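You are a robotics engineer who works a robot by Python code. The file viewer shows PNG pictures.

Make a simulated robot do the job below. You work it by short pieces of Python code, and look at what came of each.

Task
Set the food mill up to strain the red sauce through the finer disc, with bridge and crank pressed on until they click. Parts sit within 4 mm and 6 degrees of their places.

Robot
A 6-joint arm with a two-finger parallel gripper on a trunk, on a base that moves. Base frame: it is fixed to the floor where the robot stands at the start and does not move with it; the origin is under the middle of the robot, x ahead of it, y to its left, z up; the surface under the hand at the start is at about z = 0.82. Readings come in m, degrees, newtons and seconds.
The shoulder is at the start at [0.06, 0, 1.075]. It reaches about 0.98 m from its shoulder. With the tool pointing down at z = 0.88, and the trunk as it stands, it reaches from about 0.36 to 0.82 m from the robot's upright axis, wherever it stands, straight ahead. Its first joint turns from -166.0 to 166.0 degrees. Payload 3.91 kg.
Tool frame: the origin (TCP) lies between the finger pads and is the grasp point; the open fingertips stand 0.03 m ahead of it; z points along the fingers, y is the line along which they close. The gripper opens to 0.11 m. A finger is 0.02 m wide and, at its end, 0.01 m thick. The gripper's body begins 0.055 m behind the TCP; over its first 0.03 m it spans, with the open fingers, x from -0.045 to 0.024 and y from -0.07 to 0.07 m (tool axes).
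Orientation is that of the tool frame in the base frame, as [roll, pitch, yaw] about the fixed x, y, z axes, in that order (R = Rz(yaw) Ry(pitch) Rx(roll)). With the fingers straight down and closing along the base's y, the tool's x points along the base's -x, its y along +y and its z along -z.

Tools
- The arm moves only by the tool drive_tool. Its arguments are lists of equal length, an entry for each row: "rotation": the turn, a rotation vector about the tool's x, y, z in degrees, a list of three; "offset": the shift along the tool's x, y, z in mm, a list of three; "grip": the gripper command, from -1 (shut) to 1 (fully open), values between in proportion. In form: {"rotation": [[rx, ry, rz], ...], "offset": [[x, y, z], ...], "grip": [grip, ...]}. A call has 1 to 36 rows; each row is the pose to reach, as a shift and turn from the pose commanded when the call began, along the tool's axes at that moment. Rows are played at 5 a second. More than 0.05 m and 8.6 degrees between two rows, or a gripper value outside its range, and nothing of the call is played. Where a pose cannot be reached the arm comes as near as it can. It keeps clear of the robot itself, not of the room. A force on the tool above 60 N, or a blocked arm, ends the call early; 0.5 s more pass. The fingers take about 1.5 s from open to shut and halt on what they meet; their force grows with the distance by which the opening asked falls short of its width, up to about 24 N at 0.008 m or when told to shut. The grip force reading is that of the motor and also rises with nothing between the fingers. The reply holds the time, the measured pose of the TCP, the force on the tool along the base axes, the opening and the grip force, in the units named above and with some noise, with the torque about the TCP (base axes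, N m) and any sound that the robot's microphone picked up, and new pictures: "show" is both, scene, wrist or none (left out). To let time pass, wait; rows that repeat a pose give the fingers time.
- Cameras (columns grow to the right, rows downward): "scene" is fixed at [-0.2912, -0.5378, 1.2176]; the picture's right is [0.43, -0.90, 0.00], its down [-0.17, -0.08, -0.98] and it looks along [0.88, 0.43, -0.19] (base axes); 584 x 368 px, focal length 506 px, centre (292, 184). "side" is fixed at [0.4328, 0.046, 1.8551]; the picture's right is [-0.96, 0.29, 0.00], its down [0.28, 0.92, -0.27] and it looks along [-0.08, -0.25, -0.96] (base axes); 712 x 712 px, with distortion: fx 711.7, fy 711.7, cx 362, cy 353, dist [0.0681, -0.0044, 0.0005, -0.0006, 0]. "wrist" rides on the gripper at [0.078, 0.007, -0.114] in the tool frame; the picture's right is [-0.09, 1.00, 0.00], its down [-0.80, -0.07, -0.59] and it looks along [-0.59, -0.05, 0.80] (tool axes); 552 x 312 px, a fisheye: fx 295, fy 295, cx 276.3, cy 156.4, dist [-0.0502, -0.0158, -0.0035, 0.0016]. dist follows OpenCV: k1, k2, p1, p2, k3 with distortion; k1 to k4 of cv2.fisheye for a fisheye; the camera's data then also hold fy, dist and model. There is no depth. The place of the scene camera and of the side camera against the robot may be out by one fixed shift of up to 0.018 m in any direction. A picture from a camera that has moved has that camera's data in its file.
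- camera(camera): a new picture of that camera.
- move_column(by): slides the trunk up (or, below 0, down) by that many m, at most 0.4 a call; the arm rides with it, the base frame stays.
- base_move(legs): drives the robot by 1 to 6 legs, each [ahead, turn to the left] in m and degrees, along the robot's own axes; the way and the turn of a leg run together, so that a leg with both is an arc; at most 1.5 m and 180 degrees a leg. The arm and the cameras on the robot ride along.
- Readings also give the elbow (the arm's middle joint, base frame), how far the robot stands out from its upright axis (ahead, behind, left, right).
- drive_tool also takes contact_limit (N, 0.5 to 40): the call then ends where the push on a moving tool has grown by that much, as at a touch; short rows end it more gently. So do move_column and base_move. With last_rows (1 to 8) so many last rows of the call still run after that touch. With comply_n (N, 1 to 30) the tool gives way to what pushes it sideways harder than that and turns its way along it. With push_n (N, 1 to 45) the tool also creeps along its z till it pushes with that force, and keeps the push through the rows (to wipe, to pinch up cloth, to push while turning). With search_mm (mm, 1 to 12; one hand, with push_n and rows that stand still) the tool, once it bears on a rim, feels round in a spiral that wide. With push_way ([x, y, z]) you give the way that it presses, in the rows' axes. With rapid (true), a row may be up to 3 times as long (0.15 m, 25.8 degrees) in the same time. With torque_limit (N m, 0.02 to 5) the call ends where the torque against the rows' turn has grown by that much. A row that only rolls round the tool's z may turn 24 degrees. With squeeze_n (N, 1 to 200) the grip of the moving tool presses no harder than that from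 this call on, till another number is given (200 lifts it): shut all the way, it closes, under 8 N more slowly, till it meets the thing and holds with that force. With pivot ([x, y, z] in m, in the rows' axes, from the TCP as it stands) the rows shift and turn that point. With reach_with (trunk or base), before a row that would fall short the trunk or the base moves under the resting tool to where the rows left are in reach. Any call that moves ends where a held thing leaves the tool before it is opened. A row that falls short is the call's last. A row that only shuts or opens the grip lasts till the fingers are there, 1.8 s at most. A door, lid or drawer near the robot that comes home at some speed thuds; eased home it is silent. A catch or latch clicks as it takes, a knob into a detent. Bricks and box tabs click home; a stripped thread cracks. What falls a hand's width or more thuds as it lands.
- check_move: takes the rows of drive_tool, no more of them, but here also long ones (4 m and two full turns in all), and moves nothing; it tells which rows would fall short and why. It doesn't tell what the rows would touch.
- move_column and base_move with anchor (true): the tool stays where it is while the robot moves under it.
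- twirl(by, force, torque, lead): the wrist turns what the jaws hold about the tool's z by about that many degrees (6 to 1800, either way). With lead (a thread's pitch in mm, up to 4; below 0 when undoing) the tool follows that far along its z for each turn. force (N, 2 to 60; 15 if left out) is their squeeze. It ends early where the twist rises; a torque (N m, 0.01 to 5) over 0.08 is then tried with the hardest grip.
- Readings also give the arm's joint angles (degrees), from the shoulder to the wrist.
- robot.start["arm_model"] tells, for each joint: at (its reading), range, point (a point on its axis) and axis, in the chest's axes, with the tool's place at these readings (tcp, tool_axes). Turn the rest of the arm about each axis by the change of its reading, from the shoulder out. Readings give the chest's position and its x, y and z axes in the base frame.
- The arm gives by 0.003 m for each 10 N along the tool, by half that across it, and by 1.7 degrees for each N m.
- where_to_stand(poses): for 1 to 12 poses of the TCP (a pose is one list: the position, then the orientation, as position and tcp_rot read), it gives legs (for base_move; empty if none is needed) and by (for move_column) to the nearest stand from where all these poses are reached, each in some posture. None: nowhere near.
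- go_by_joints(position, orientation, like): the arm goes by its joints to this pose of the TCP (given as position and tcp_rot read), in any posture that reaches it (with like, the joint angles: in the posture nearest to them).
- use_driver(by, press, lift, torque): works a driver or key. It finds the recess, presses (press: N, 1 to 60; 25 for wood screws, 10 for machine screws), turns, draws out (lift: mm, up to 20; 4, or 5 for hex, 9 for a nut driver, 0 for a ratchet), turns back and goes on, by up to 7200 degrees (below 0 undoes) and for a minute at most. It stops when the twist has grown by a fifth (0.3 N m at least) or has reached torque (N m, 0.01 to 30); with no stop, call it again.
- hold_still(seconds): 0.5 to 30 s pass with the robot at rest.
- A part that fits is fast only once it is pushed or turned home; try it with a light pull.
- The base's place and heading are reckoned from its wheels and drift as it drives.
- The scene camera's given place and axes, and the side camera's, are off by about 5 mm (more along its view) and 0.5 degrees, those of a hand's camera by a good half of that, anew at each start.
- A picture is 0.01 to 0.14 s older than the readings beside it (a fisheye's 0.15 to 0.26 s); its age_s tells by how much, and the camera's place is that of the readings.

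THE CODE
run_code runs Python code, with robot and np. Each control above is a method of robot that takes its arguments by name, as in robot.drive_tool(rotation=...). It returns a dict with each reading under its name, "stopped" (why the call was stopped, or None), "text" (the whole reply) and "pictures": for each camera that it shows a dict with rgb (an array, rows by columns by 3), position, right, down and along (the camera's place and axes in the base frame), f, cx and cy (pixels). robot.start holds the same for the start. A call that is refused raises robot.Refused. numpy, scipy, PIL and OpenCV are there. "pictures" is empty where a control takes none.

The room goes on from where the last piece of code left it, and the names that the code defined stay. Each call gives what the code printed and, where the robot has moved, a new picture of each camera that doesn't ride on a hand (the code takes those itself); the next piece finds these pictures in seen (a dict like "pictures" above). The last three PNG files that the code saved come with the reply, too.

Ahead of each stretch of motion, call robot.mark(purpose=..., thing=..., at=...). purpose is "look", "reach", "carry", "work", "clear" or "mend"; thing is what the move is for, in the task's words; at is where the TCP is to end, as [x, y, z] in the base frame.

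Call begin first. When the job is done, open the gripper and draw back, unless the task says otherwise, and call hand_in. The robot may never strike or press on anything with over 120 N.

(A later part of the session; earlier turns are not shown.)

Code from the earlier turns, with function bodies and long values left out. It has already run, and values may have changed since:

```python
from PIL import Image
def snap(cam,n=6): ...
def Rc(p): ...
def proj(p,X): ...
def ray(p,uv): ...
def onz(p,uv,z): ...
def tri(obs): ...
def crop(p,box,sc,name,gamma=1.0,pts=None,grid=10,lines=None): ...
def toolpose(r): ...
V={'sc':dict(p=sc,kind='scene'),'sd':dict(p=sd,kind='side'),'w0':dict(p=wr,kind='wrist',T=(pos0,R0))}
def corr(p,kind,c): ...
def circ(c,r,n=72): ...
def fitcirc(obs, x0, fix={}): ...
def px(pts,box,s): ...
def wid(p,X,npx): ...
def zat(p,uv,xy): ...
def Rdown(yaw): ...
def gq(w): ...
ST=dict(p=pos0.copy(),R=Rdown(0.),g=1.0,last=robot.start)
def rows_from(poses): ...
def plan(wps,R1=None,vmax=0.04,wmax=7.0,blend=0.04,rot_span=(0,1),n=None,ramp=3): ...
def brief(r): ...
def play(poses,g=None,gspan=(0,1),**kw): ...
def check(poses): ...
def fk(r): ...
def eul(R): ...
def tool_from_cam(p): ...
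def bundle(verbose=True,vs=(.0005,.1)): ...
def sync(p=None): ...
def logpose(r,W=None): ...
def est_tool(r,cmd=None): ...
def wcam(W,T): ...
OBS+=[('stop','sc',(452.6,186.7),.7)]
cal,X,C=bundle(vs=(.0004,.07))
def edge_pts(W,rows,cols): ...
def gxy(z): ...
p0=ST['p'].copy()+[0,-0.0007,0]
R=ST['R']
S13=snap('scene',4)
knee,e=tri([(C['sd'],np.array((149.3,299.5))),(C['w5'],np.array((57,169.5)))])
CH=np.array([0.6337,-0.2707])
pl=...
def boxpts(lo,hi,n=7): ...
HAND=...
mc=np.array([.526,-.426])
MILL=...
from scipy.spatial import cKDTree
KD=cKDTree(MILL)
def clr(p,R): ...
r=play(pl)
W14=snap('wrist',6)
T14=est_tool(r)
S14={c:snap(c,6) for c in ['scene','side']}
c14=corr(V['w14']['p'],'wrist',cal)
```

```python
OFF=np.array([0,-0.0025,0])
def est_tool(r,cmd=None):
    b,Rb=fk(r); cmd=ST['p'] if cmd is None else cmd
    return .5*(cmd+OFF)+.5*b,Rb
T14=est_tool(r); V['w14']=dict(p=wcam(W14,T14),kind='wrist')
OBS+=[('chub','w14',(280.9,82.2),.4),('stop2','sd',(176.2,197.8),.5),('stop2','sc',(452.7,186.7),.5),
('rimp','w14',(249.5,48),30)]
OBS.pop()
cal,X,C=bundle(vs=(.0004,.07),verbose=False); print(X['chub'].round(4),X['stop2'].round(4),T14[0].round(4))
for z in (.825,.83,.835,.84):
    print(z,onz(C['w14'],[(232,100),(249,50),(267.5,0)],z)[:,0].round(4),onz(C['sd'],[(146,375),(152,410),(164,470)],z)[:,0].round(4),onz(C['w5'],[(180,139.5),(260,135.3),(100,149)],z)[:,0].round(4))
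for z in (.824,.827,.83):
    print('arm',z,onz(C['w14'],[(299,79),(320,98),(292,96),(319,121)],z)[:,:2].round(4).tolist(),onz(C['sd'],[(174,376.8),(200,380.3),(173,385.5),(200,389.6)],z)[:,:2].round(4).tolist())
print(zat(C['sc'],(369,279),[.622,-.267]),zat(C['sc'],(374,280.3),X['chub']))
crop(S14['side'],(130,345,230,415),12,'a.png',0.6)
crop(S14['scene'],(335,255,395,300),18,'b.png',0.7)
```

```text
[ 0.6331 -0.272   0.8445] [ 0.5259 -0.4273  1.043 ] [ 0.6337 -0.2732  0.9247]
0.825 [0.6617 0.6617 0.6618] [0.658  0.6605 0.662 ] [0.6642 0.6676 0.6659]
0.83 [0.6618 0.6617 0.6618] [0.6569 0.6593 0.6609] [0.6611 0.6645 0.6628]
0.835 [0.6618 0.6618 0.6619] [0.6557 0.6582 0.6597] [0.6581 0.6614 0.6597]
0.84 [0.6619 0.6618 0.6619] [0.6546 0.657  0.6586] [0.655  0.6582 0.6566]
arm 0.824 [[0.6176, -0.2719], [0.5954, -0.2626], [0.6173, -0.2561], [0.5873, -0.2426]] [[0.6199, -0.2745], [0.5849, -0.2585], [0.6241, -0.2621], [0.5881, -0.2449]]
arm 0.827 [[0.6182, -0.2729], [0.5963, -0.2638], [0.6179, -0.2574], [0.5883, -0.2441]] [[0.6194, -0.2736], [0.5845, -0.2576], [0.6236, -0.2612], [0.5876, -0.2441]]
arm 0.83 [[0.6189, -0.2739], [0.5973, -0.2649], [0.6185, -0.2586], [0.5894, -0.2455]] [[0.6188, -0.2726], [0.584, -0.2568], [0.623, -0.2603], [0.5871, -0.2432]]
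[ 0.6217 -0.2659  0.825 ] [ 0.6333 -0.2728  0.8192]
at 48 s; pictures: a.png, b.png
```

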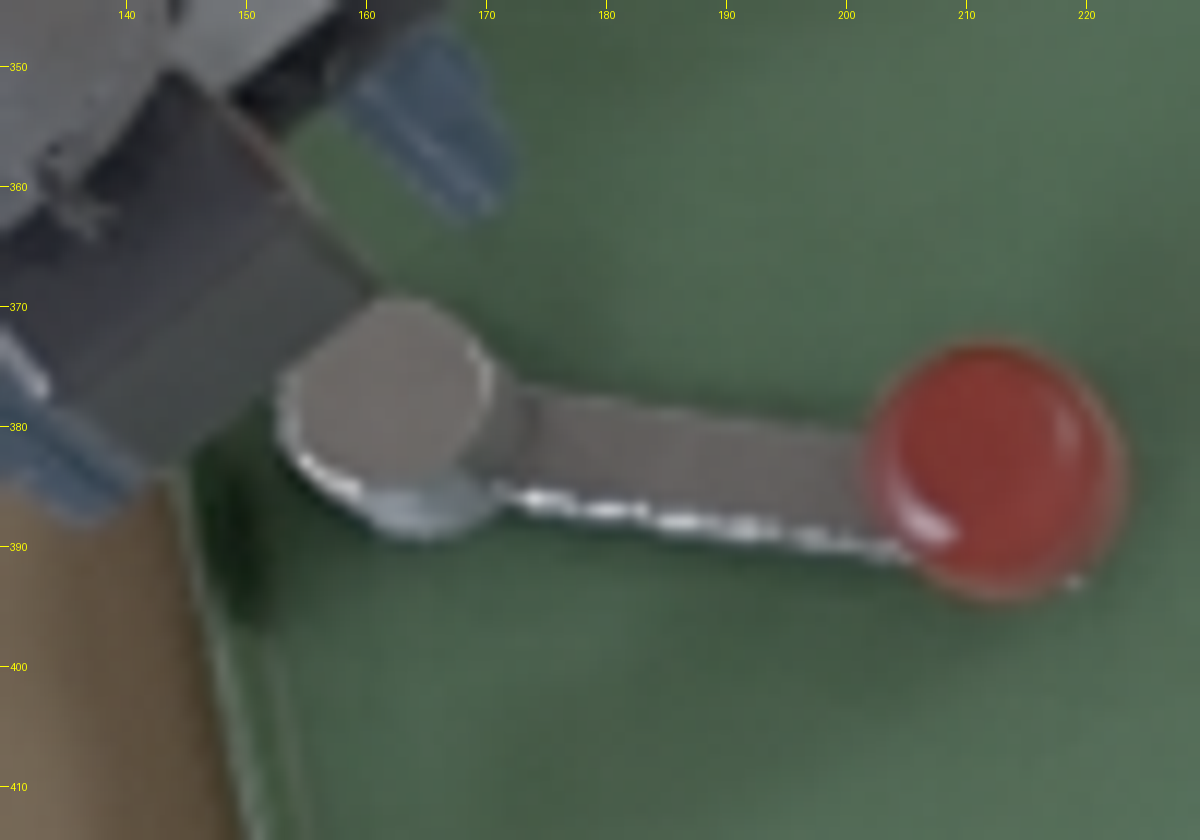

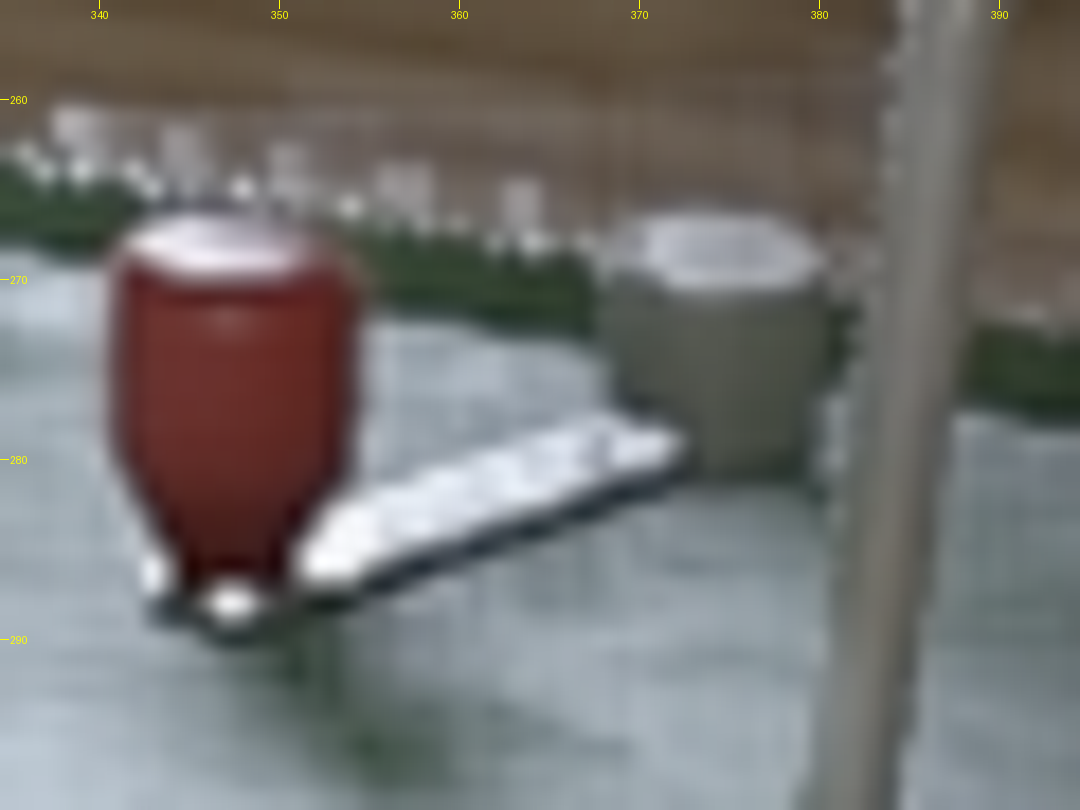

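```python
robot.mark(purpose='reach',thing='crank',at=[0.6331,-0.272,0.862])
pl=plan([[0.6331,-0.2695,0.862]],vmax=0.02)
gs=list(np.linspace(ST['g'],gq(0.032),len(pl)-1))[1:]+[gq(0.032)]*2+[-1]
r=play(pl+[pl[-1]],g=gs)
W15=snap('wrist',4); logpose(r,W15); T15=est_tool(r)
crop(W15,(200,0,430,200),5,'a.png',0.7,grid=20)
crop(snap('scene',4),(335,235,405,300),14,'b.png',0.7)
```

```text
stop: None | t 50.1 pos [0.6323, -0.2715, 0.8626] rot [-179.8, -0.1, -64.8] F [-0.5, -0.6, 0.9] T [-0.01, -0.02, 0.01] gap 0.0227 gf 24.4
cmd [ 0.6331 -0.2695  0.862 ] read-cmd [-0.8 -2.   0.6] fk [-0.5 -2.2  0.6] cam [-2.  -1.7 -0.6] rot cmd [  0.   0. 115.] fk [-1.7000e-01  1.0000e-01  1.1513e+02] cam [-1.2000e-01  4.0000e-02  1.1519e+02]
at 50 s; pictures: scene, side, a.png, b.png
```

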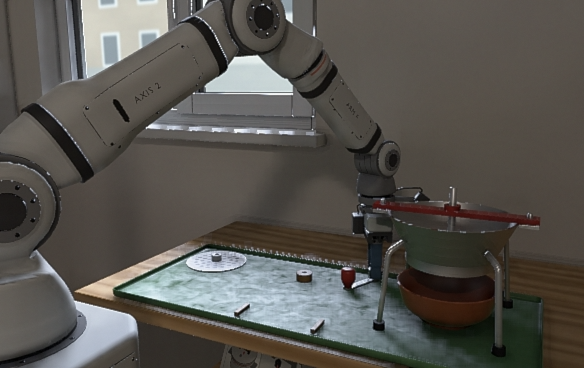

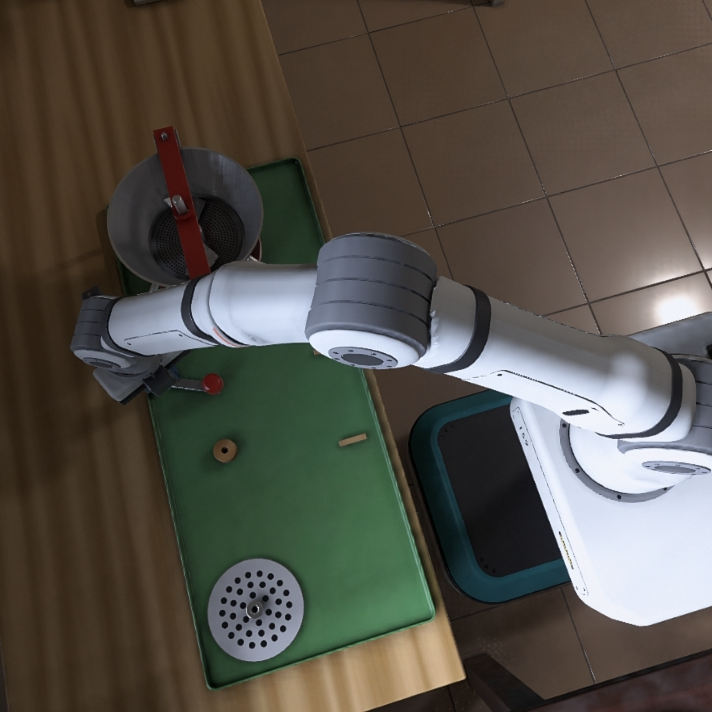

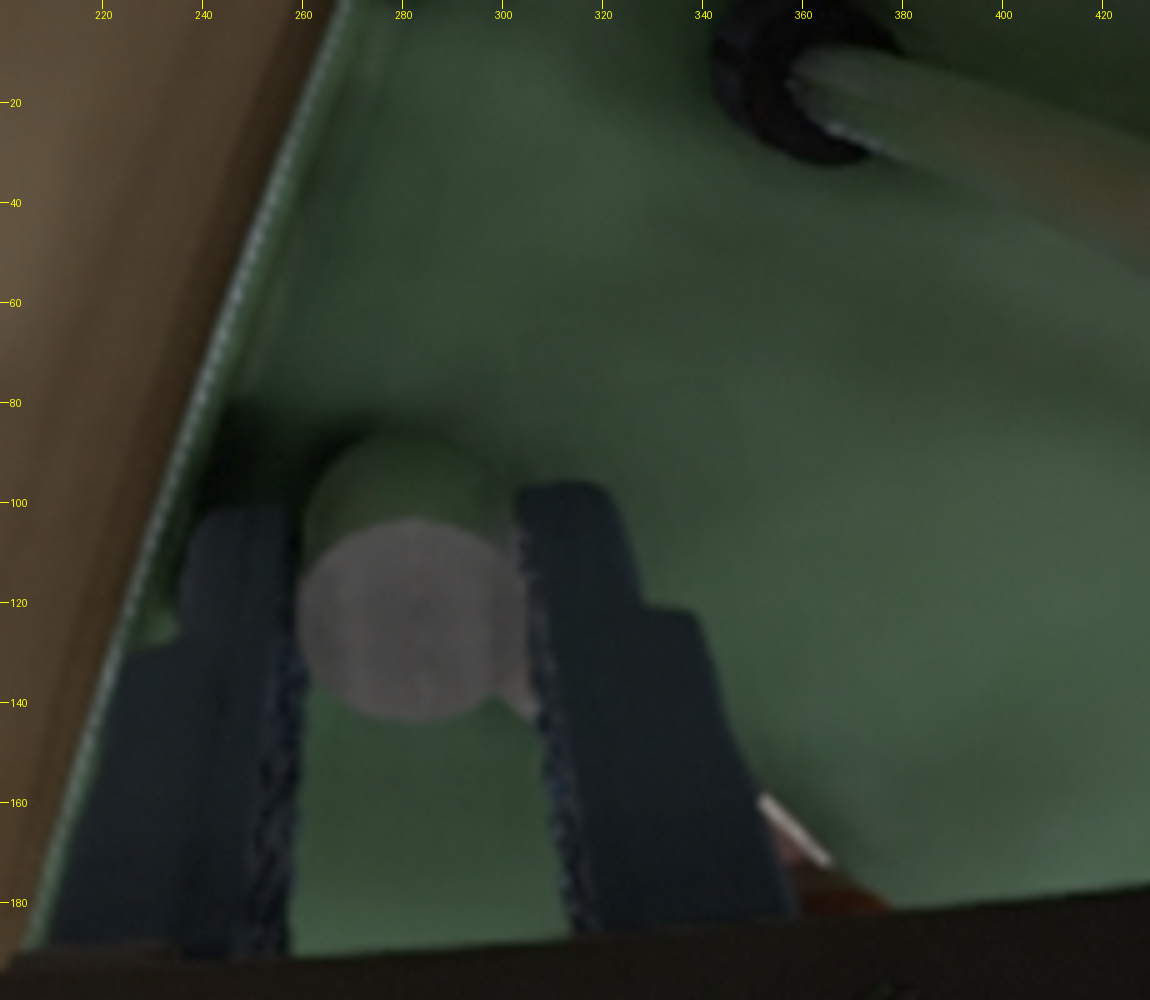

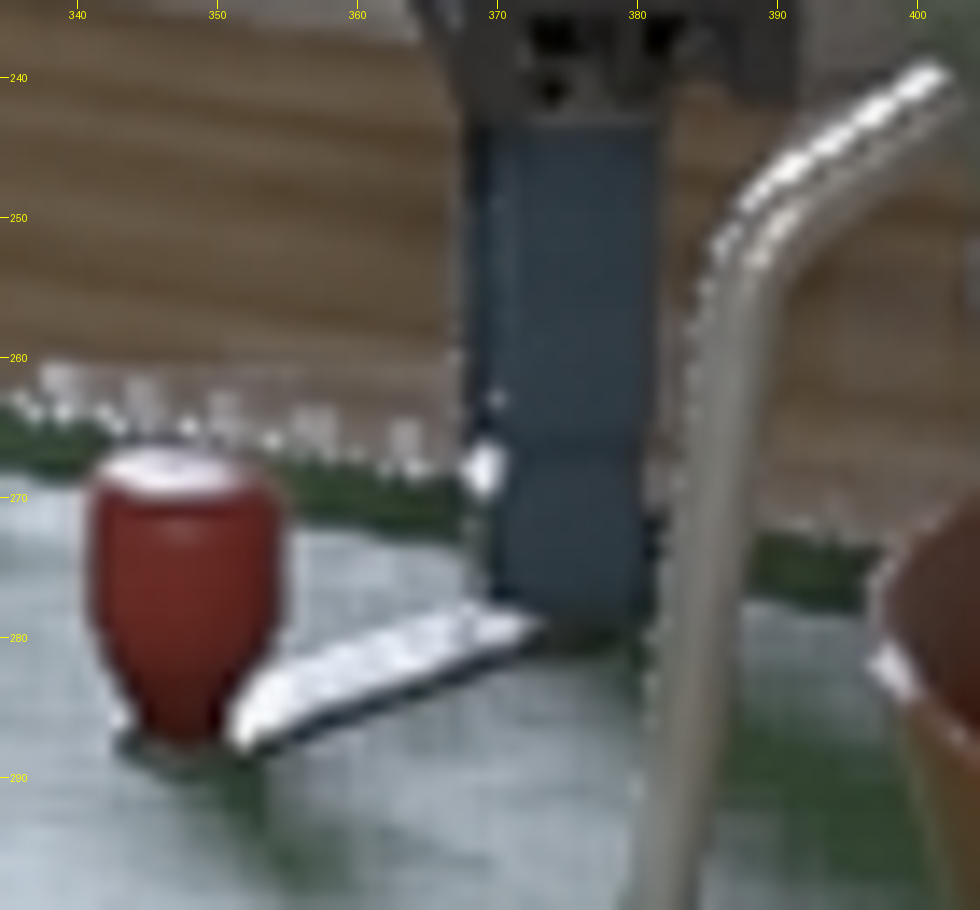

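```python
Kc=np.array([0.5263,-0.4244])
robot.mark(purpose='carry',thing='crank',at=[0.526,-0.4267,1.066])
pl=plan([[0.6331,-0.2695,1.13],[*Kc,1.13],[*Kc,1.098]],blend=[0.08,0.032],vmax=0.038,ramp=4)
print(np.array([p for p,R in pl]).round(3)); check(pl)
cr=np.r_[np.linspace([0,0,-.041],[-.0696,.0328,-.041],12),circ([-.0696,.0328,-.02],.015,12),circ([-.0696,.0328,0],.015,12)]
print([round(KD.query(p+cr)[0].min()*1000) for p,R in pl],[round(clr(p,R)*1000) for p,R in pl])
r=play(pl)
W16=snap('wrist',6); logpose(r,W16); T16=est_tool(r)
S16={c:snap(c,6) for c in ['scene','side']}
V['w16']=dict(p=wcam(W16,T16),kind='wrist'); c16=corr(V['w16']['p'],'wrist',cal)
crop(W16,(200,0,430,200),5,'a.png',0.7,grid=20,pts=proj(c16,[X['stop2'],[*X['stop2'][:2],1.0135]]))
crop(S16['scene'],(395,135,490,225),12,'b.png',0.7)
crop(S16['side'],(130,140,260,270),8,'c.png',0.7)
```

```text
[[ 0.633 -0.27   0.868]
 [ 0.633 -0.27   0.884]
 [ 0.633 -0.27   0.908]
 [ 0.633 -0.27   0.941]
 [ 0.633 -0.27   0.977]
 [ 0.633 -0.27   1.013]
 [ 0.633 -0.27   1.049]
 [ 0.63  -0.274  1.084]
 [ 0.619 -0.29   1.114]
 [ 0.601 -0.317  1.128]
 [ 0.58  -0.346  1.13 ]
 [ 0.56  -0.376  1.13 ]
 [ 0.541 -0.403  1.13 ]
 [ 0.529 -0.42   1.119]
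 [ 0.527 -0.424  1.104]
 [ 0.526 -0.424  1.098]]
16 every row is in reach
[72, 73, 75, 72, 53, 50, 53, 67, 72, 74, 76, 76, 53, 35, 20, 14] [30, 24, 23, 23, 36, 54, 58, 69, 82, 88, 84, 63, 57, 48, 36, 31]
stop: None | t 53.7 pos [0.5274, -0.4269, 1.0976] rot [-179.9, -0.1, -64.8] F [-0.3, 0.1, 0.5] T [0.0, -0.02, 0.01] gap 0.0226 gf 24.0
cmd [ 0.5263 -0.4244  1.098 ] read-cmd [ 1.1 -2.5 -0.4] fk [ 0.6 -1.4 -0.2] cam [-1.2 -3.  -0.3] rot cmd [  0.   0. 115.] fk [-1.2000e-01  5.0000e-02  1.1527e+02] cam [-1.100e-01  1.100e-01  1.151e+02]
at 54 s; pictures: scene, side, a.png, b.png, c.png
```

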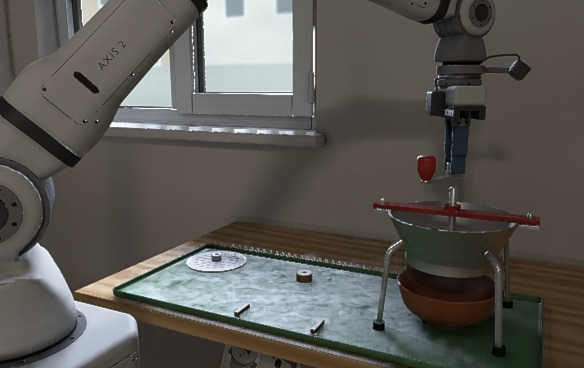

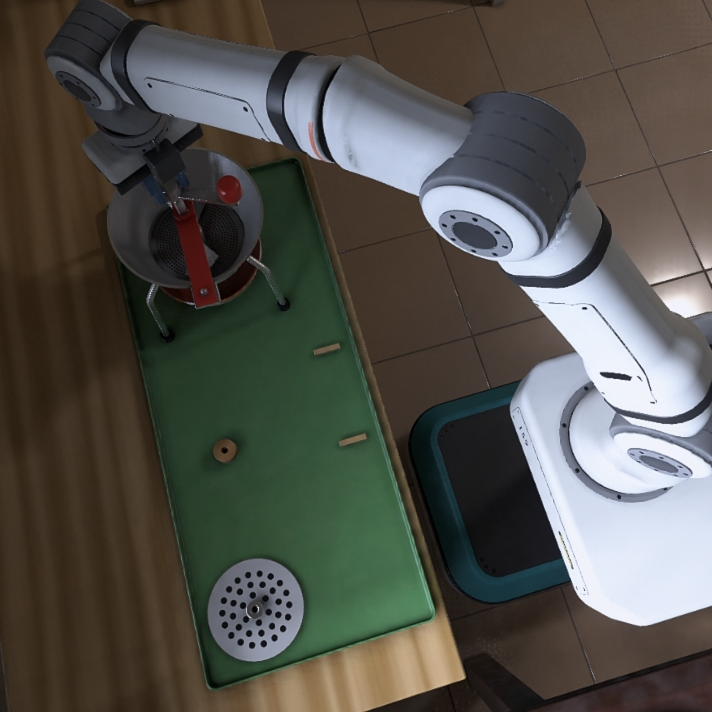

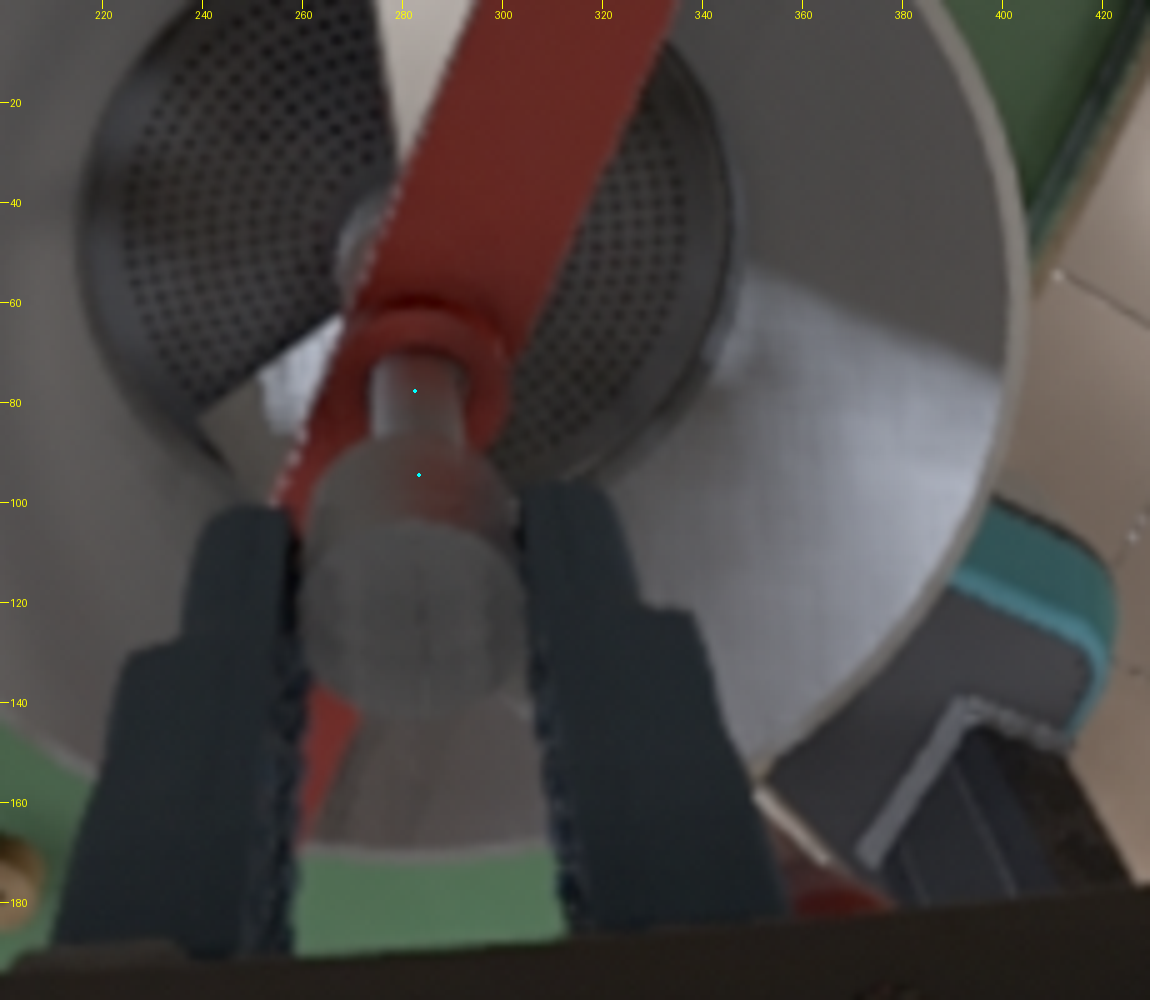

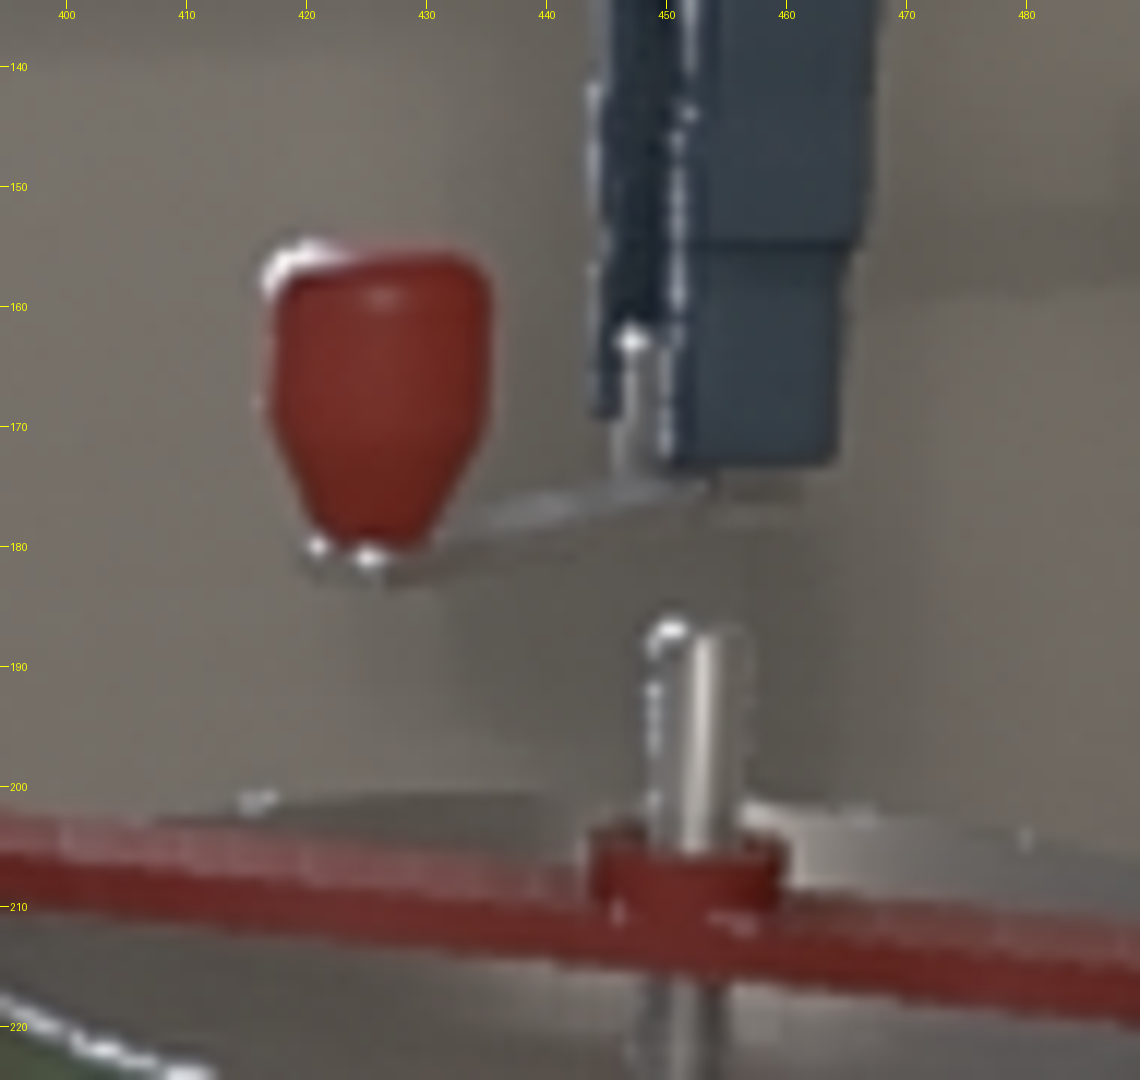

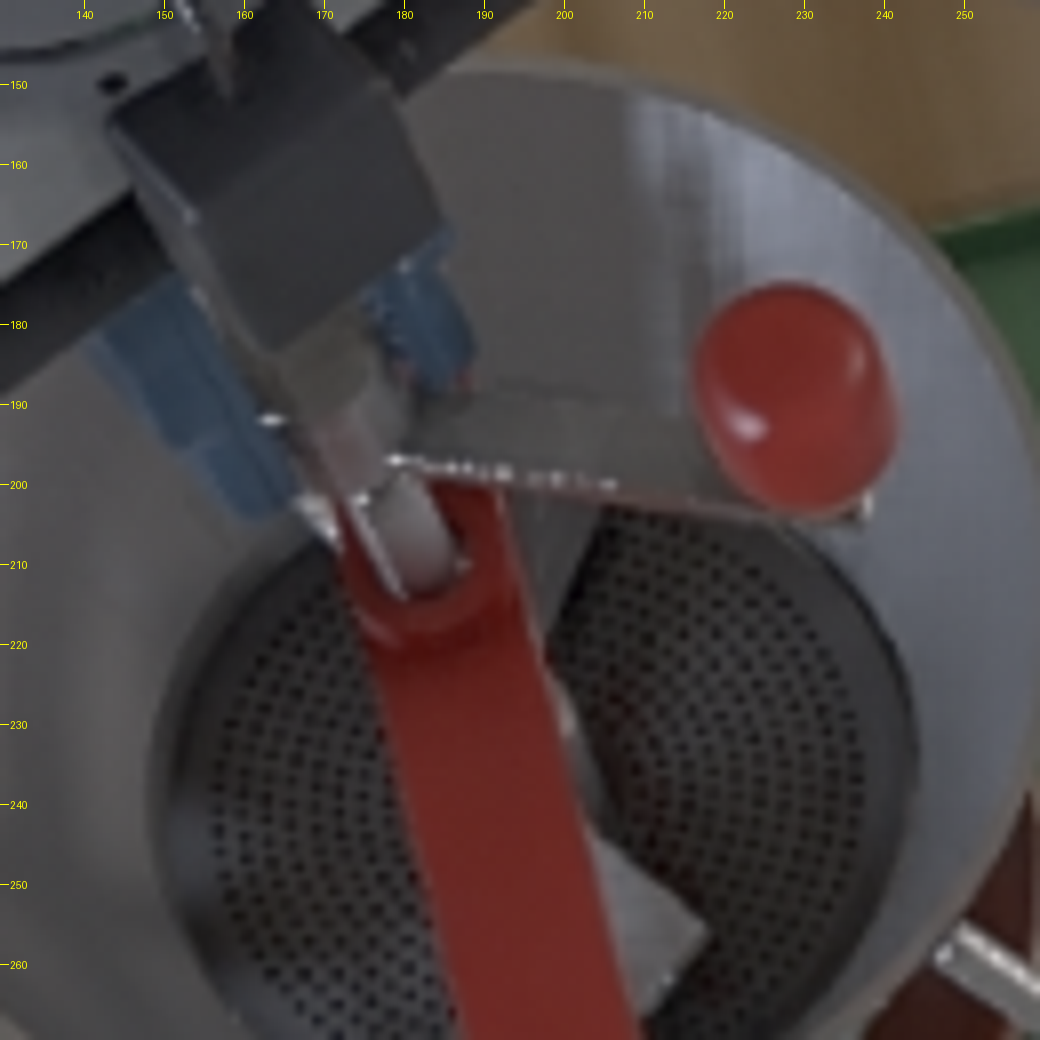

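```python
dz=T16[0][2]-T15[0][2]; zt=X['chub'][2]+dz; zb=.8215+dz
b16=(200,0)
print('hub top',onz(c16,(282.2,123.6),zt))
print('hub bottom',fitcirc([(c16,px([(308,520),(325,475),(360,443),(405,432),(450,443),(490,475),(510,510)],b16,5))],(.526,-.426,zb,.0118),{2:zb,3:.0118}))
print('boss',fitcirc([(c16,px([(345,335),(375,313),(415,306),(460,313),(495,340),(510,385),(503,430)],b16,5))],(.526,-.426,1.0135,.013),{2:1.0135}))
print('shaft at boss',fitcirc([(c16,px([(372,385),(385,360),(415,351),(448,360),(462,385)],b16,5))],(.526,-.426,1.0135,.006),{2:1.0135,3:.006}), onz(c16,(283.2,85),1.027))
print('scene hub',zat(C['sc'],(453.6,175),X['stop2']),'shaft',zat(C['sc'],(452.7,186.7),X['stop2']))
k,e=tri([(C['sc'],np.array((426.5,155.5))),(C['sd'],np.array((227.6,185)))]); print('knob',k,e,'exp',X['knob']+T16[0]-T15[0])
cen=onz(c16,(282.2,123.6),zt)[0]
crop(W16,(245,50,325,150),11,'a.png',0.6,lines=[proj(c16,circ([*cen[:2],z],.0118)) for z in (zt,zb)]+[proj(c16,circ([*cen[:2],1.0135],rr)) for rr in(.006,.013)])
crop(S16['side'],(150,170,200,230),16,'b.png',0.6,lines=[proj(C['sd'],circ([*cen[:2],z],.0118)) for z in (zt,zb)]+[proj(C['sd'],circ([*cen[:2],1.0135],rr)) for rr in(.006,.013)])
```

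```text
hub top [[ 0.5270235  -0.42704086  1.08013974]]
hub bottom (array([ 0.5272, -0.4266,  1.0571,  0.0118]), np.float64(0.34))
boss (array([ 0.5255, -0.427 ,  1.0135,  0.0137]), np.float64(0.21))
shaft at boss (array([ 0.5259, -0.4279,  1.0135,  0.006 ]), np.float64(0.48)) [[ 0.52562755 -0.42720377  1.027     ]]
scene hub [ 0.5259 -0.427   1.0616] shaft [ 0.5258 -0.4268  1.0427]
knob [ 0.45915456 -0.39531148  1.09884474] [array([-0.5,  0.3]), array([-0.4, -0.7])] exp [ 0.45737053 -0.39371345  1.09905875]
at 54 s; pictures: a.png, b.png
```

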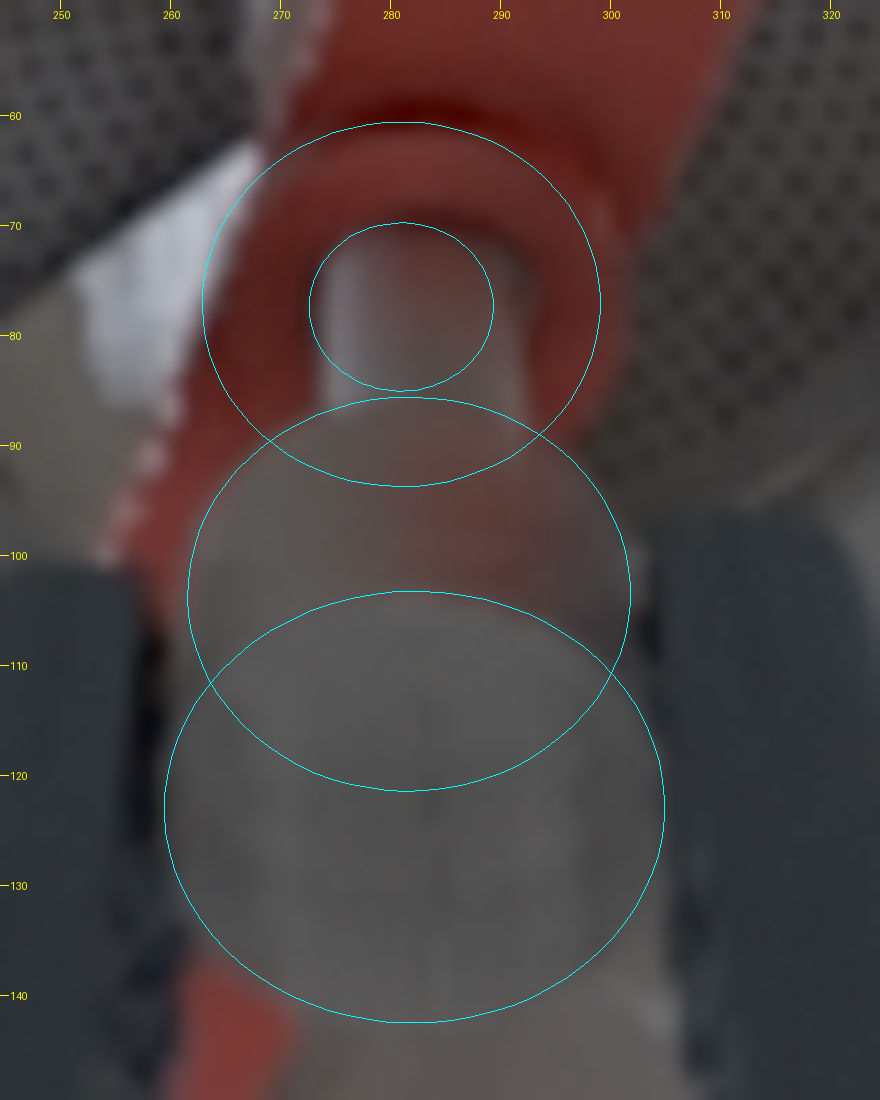

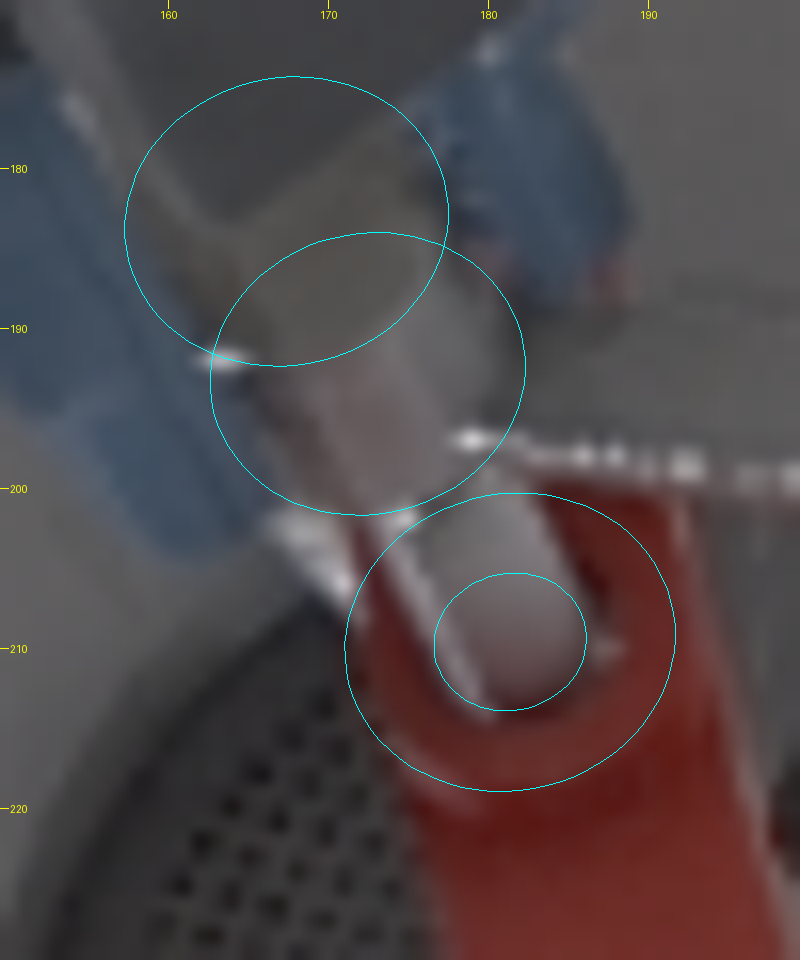

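```python
K2=np.array([0.5250,-0.4247])
robot.mark(purpose='work',thing='crank',at=[0.5257,-0.427,1.066])
zs=np.r_[1.094,np.arange(1.090,1.0595,-0.003)]
pl=[(np.array([*K2,z]),ST['R']) for z in zs]
r=play(pl,contact_limit=8)
if r['stopped']: ST['p'][:2]=K2
W17=snap('wrist',4); logpose(r,W17)
S17={c:snap(c,6) for c in ['scene','side']}
crop(W17,(200,0,430,200),4,'a.png',0.7,grid=20)
crop(S17['scene'],(395,135,490,225),12,'b.png',0.7)
```

```text
stop: None | t 56.4 pos [0.5245, -0.425, 1.065] rot [-179.5, -0.4, -64.8] F [1.3, 0.3, 6.7] T [0.06, -0.17, 0.0] gap 0.0226 gf 23.7
  > heard: snap
cmd [ 0.525  -0.4247  1.06  ] read-cmd [-0.5 -0.3  5. ] fk [-0.7 -1.9  4.7] cam [-1.  -2.5  4.4] rot cmd [  0.   0. 115.] fk [ -0.5    0.25 115.15] cam [ -0.4    0.32 115.15]
at 56 s; pictures: scene, side, a.png, b.png
```

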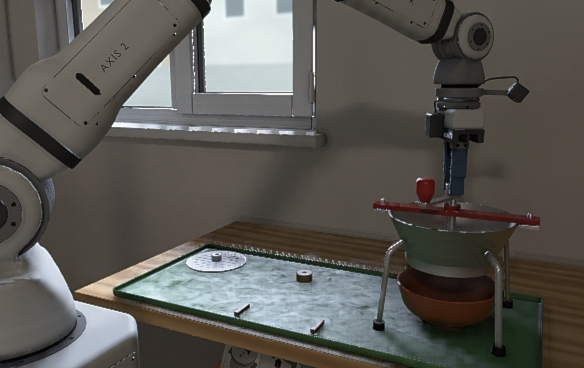

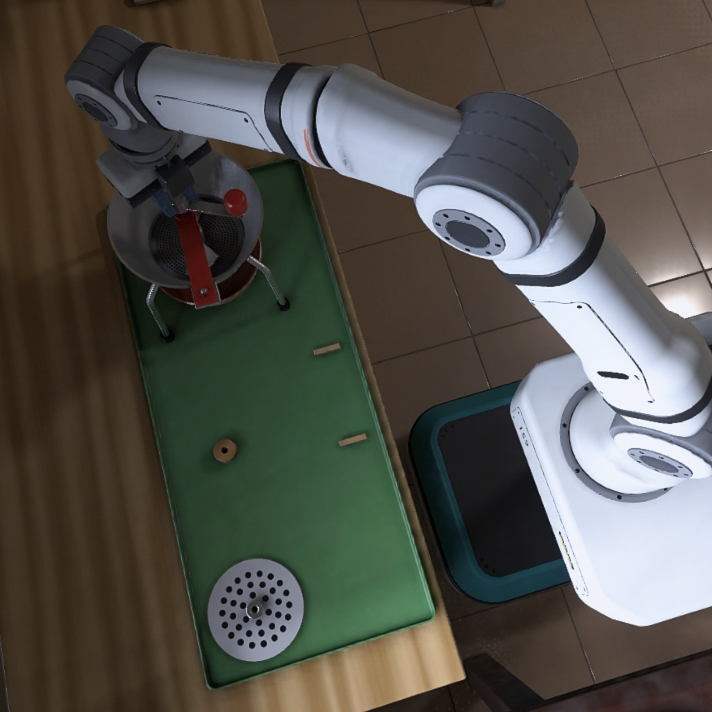

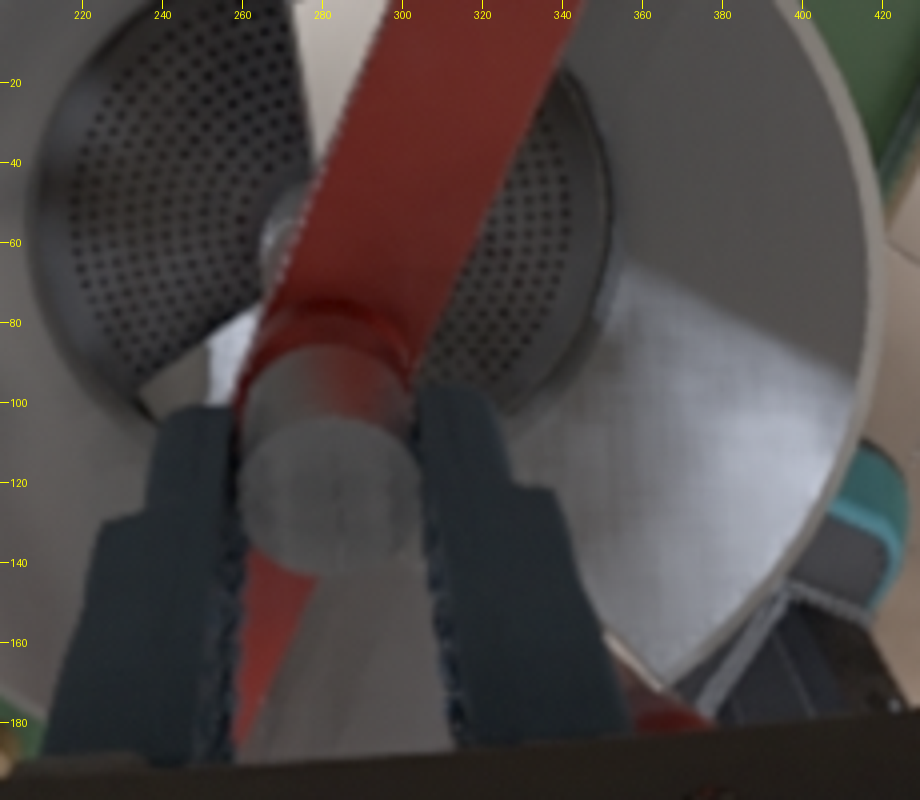

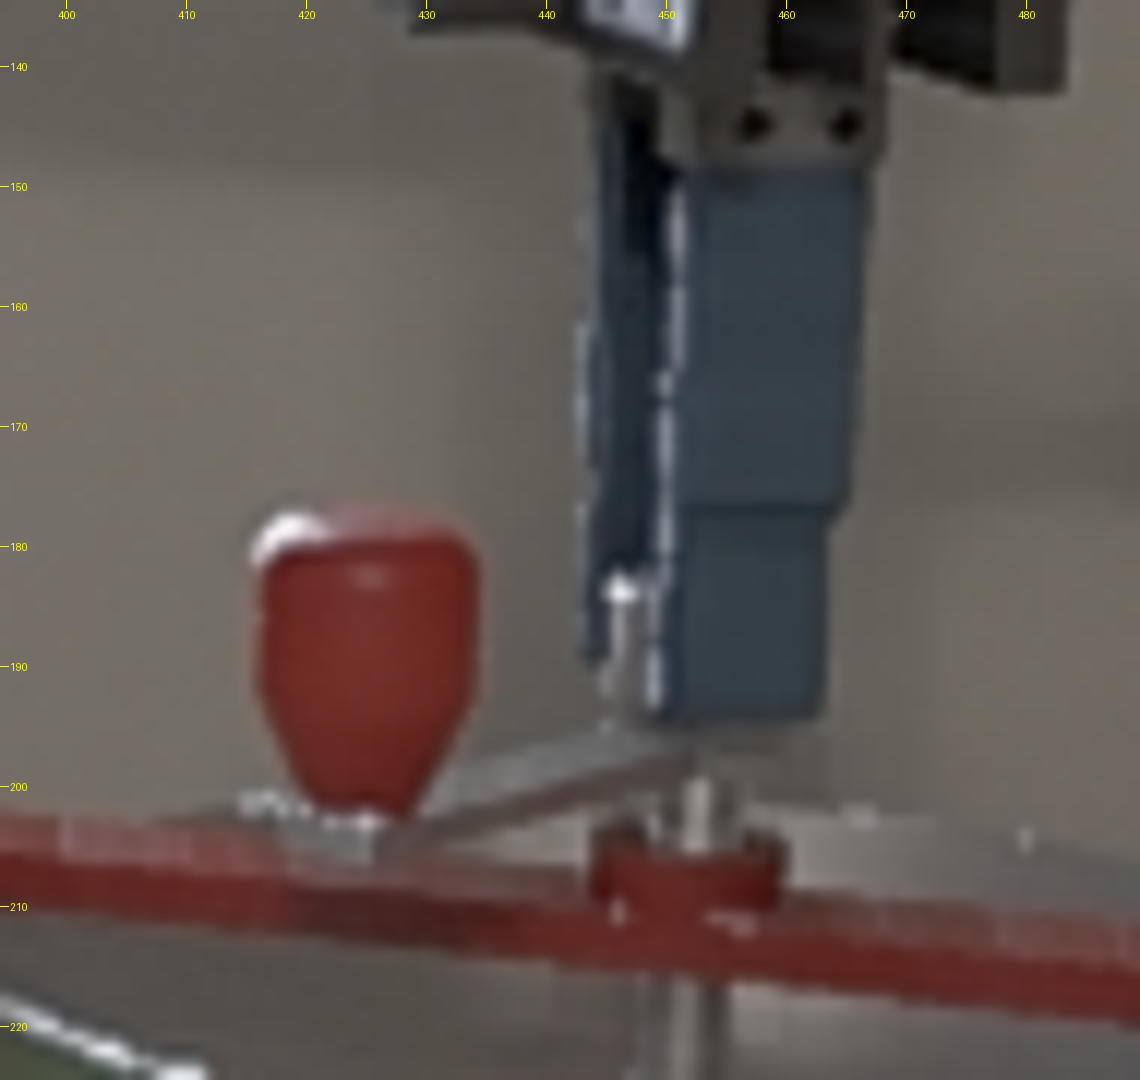

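```python
R=ST['R']
robot.mark(purpose='work',thing='crank',at=[0.5257,-0.427,1.0675])
r=play([(np.array([*K2,z]),R) for z in (1.064,1.0678,1.0678,1.0678)])
W18=snap('wrist',4); logpose(r,W18)
S18={c:snap(c,6) for c in ['scene','side']}
def pair(a,b,box,s,name,g=.6):
    A=crop(a,box,s,None,g);B=crop(b,box,s,None,g); I=Image.new('RGB',(A.width*2,A.height)); I.paste(A,(0,0)); I.paste(B,(A.width,0)); I.save(name)
pair(W17,W18,(200,0,360,150),5,'a.png')
pair(S17['scene'],S18['scene'],(410,165,475,225),12,'b.png')
pair(S17['side'],S18['side'],(165,195,245,285),10,'c.png')
```

```text
stop: None | t 57.5 pos [0.5249, -0.4258, 1.0686] rot [-179.9, -0.1, -64.8] F [0.1, -0.4, -2.0] T [-0.01, 0.0, 0.02] gap 0.0226 gf 23.7
  > mean force: [-0.11, 0.23, -1.98]
cmd [ 0.525  -0.4247  1.0678] read-cmd [-0.1 -1.1  0.8] fk [ 0.1 -1.   0.9] cam [-1.5 -2.1 -0.9] rot cmd [  0.   0. 115.] fk [ -0.15   0.13 115.16] cam [-9.0000e-02  1.2000e-01  1.1519e+02]
at 57 s; pictures: scene, side, a.png, b.png, c.png
```

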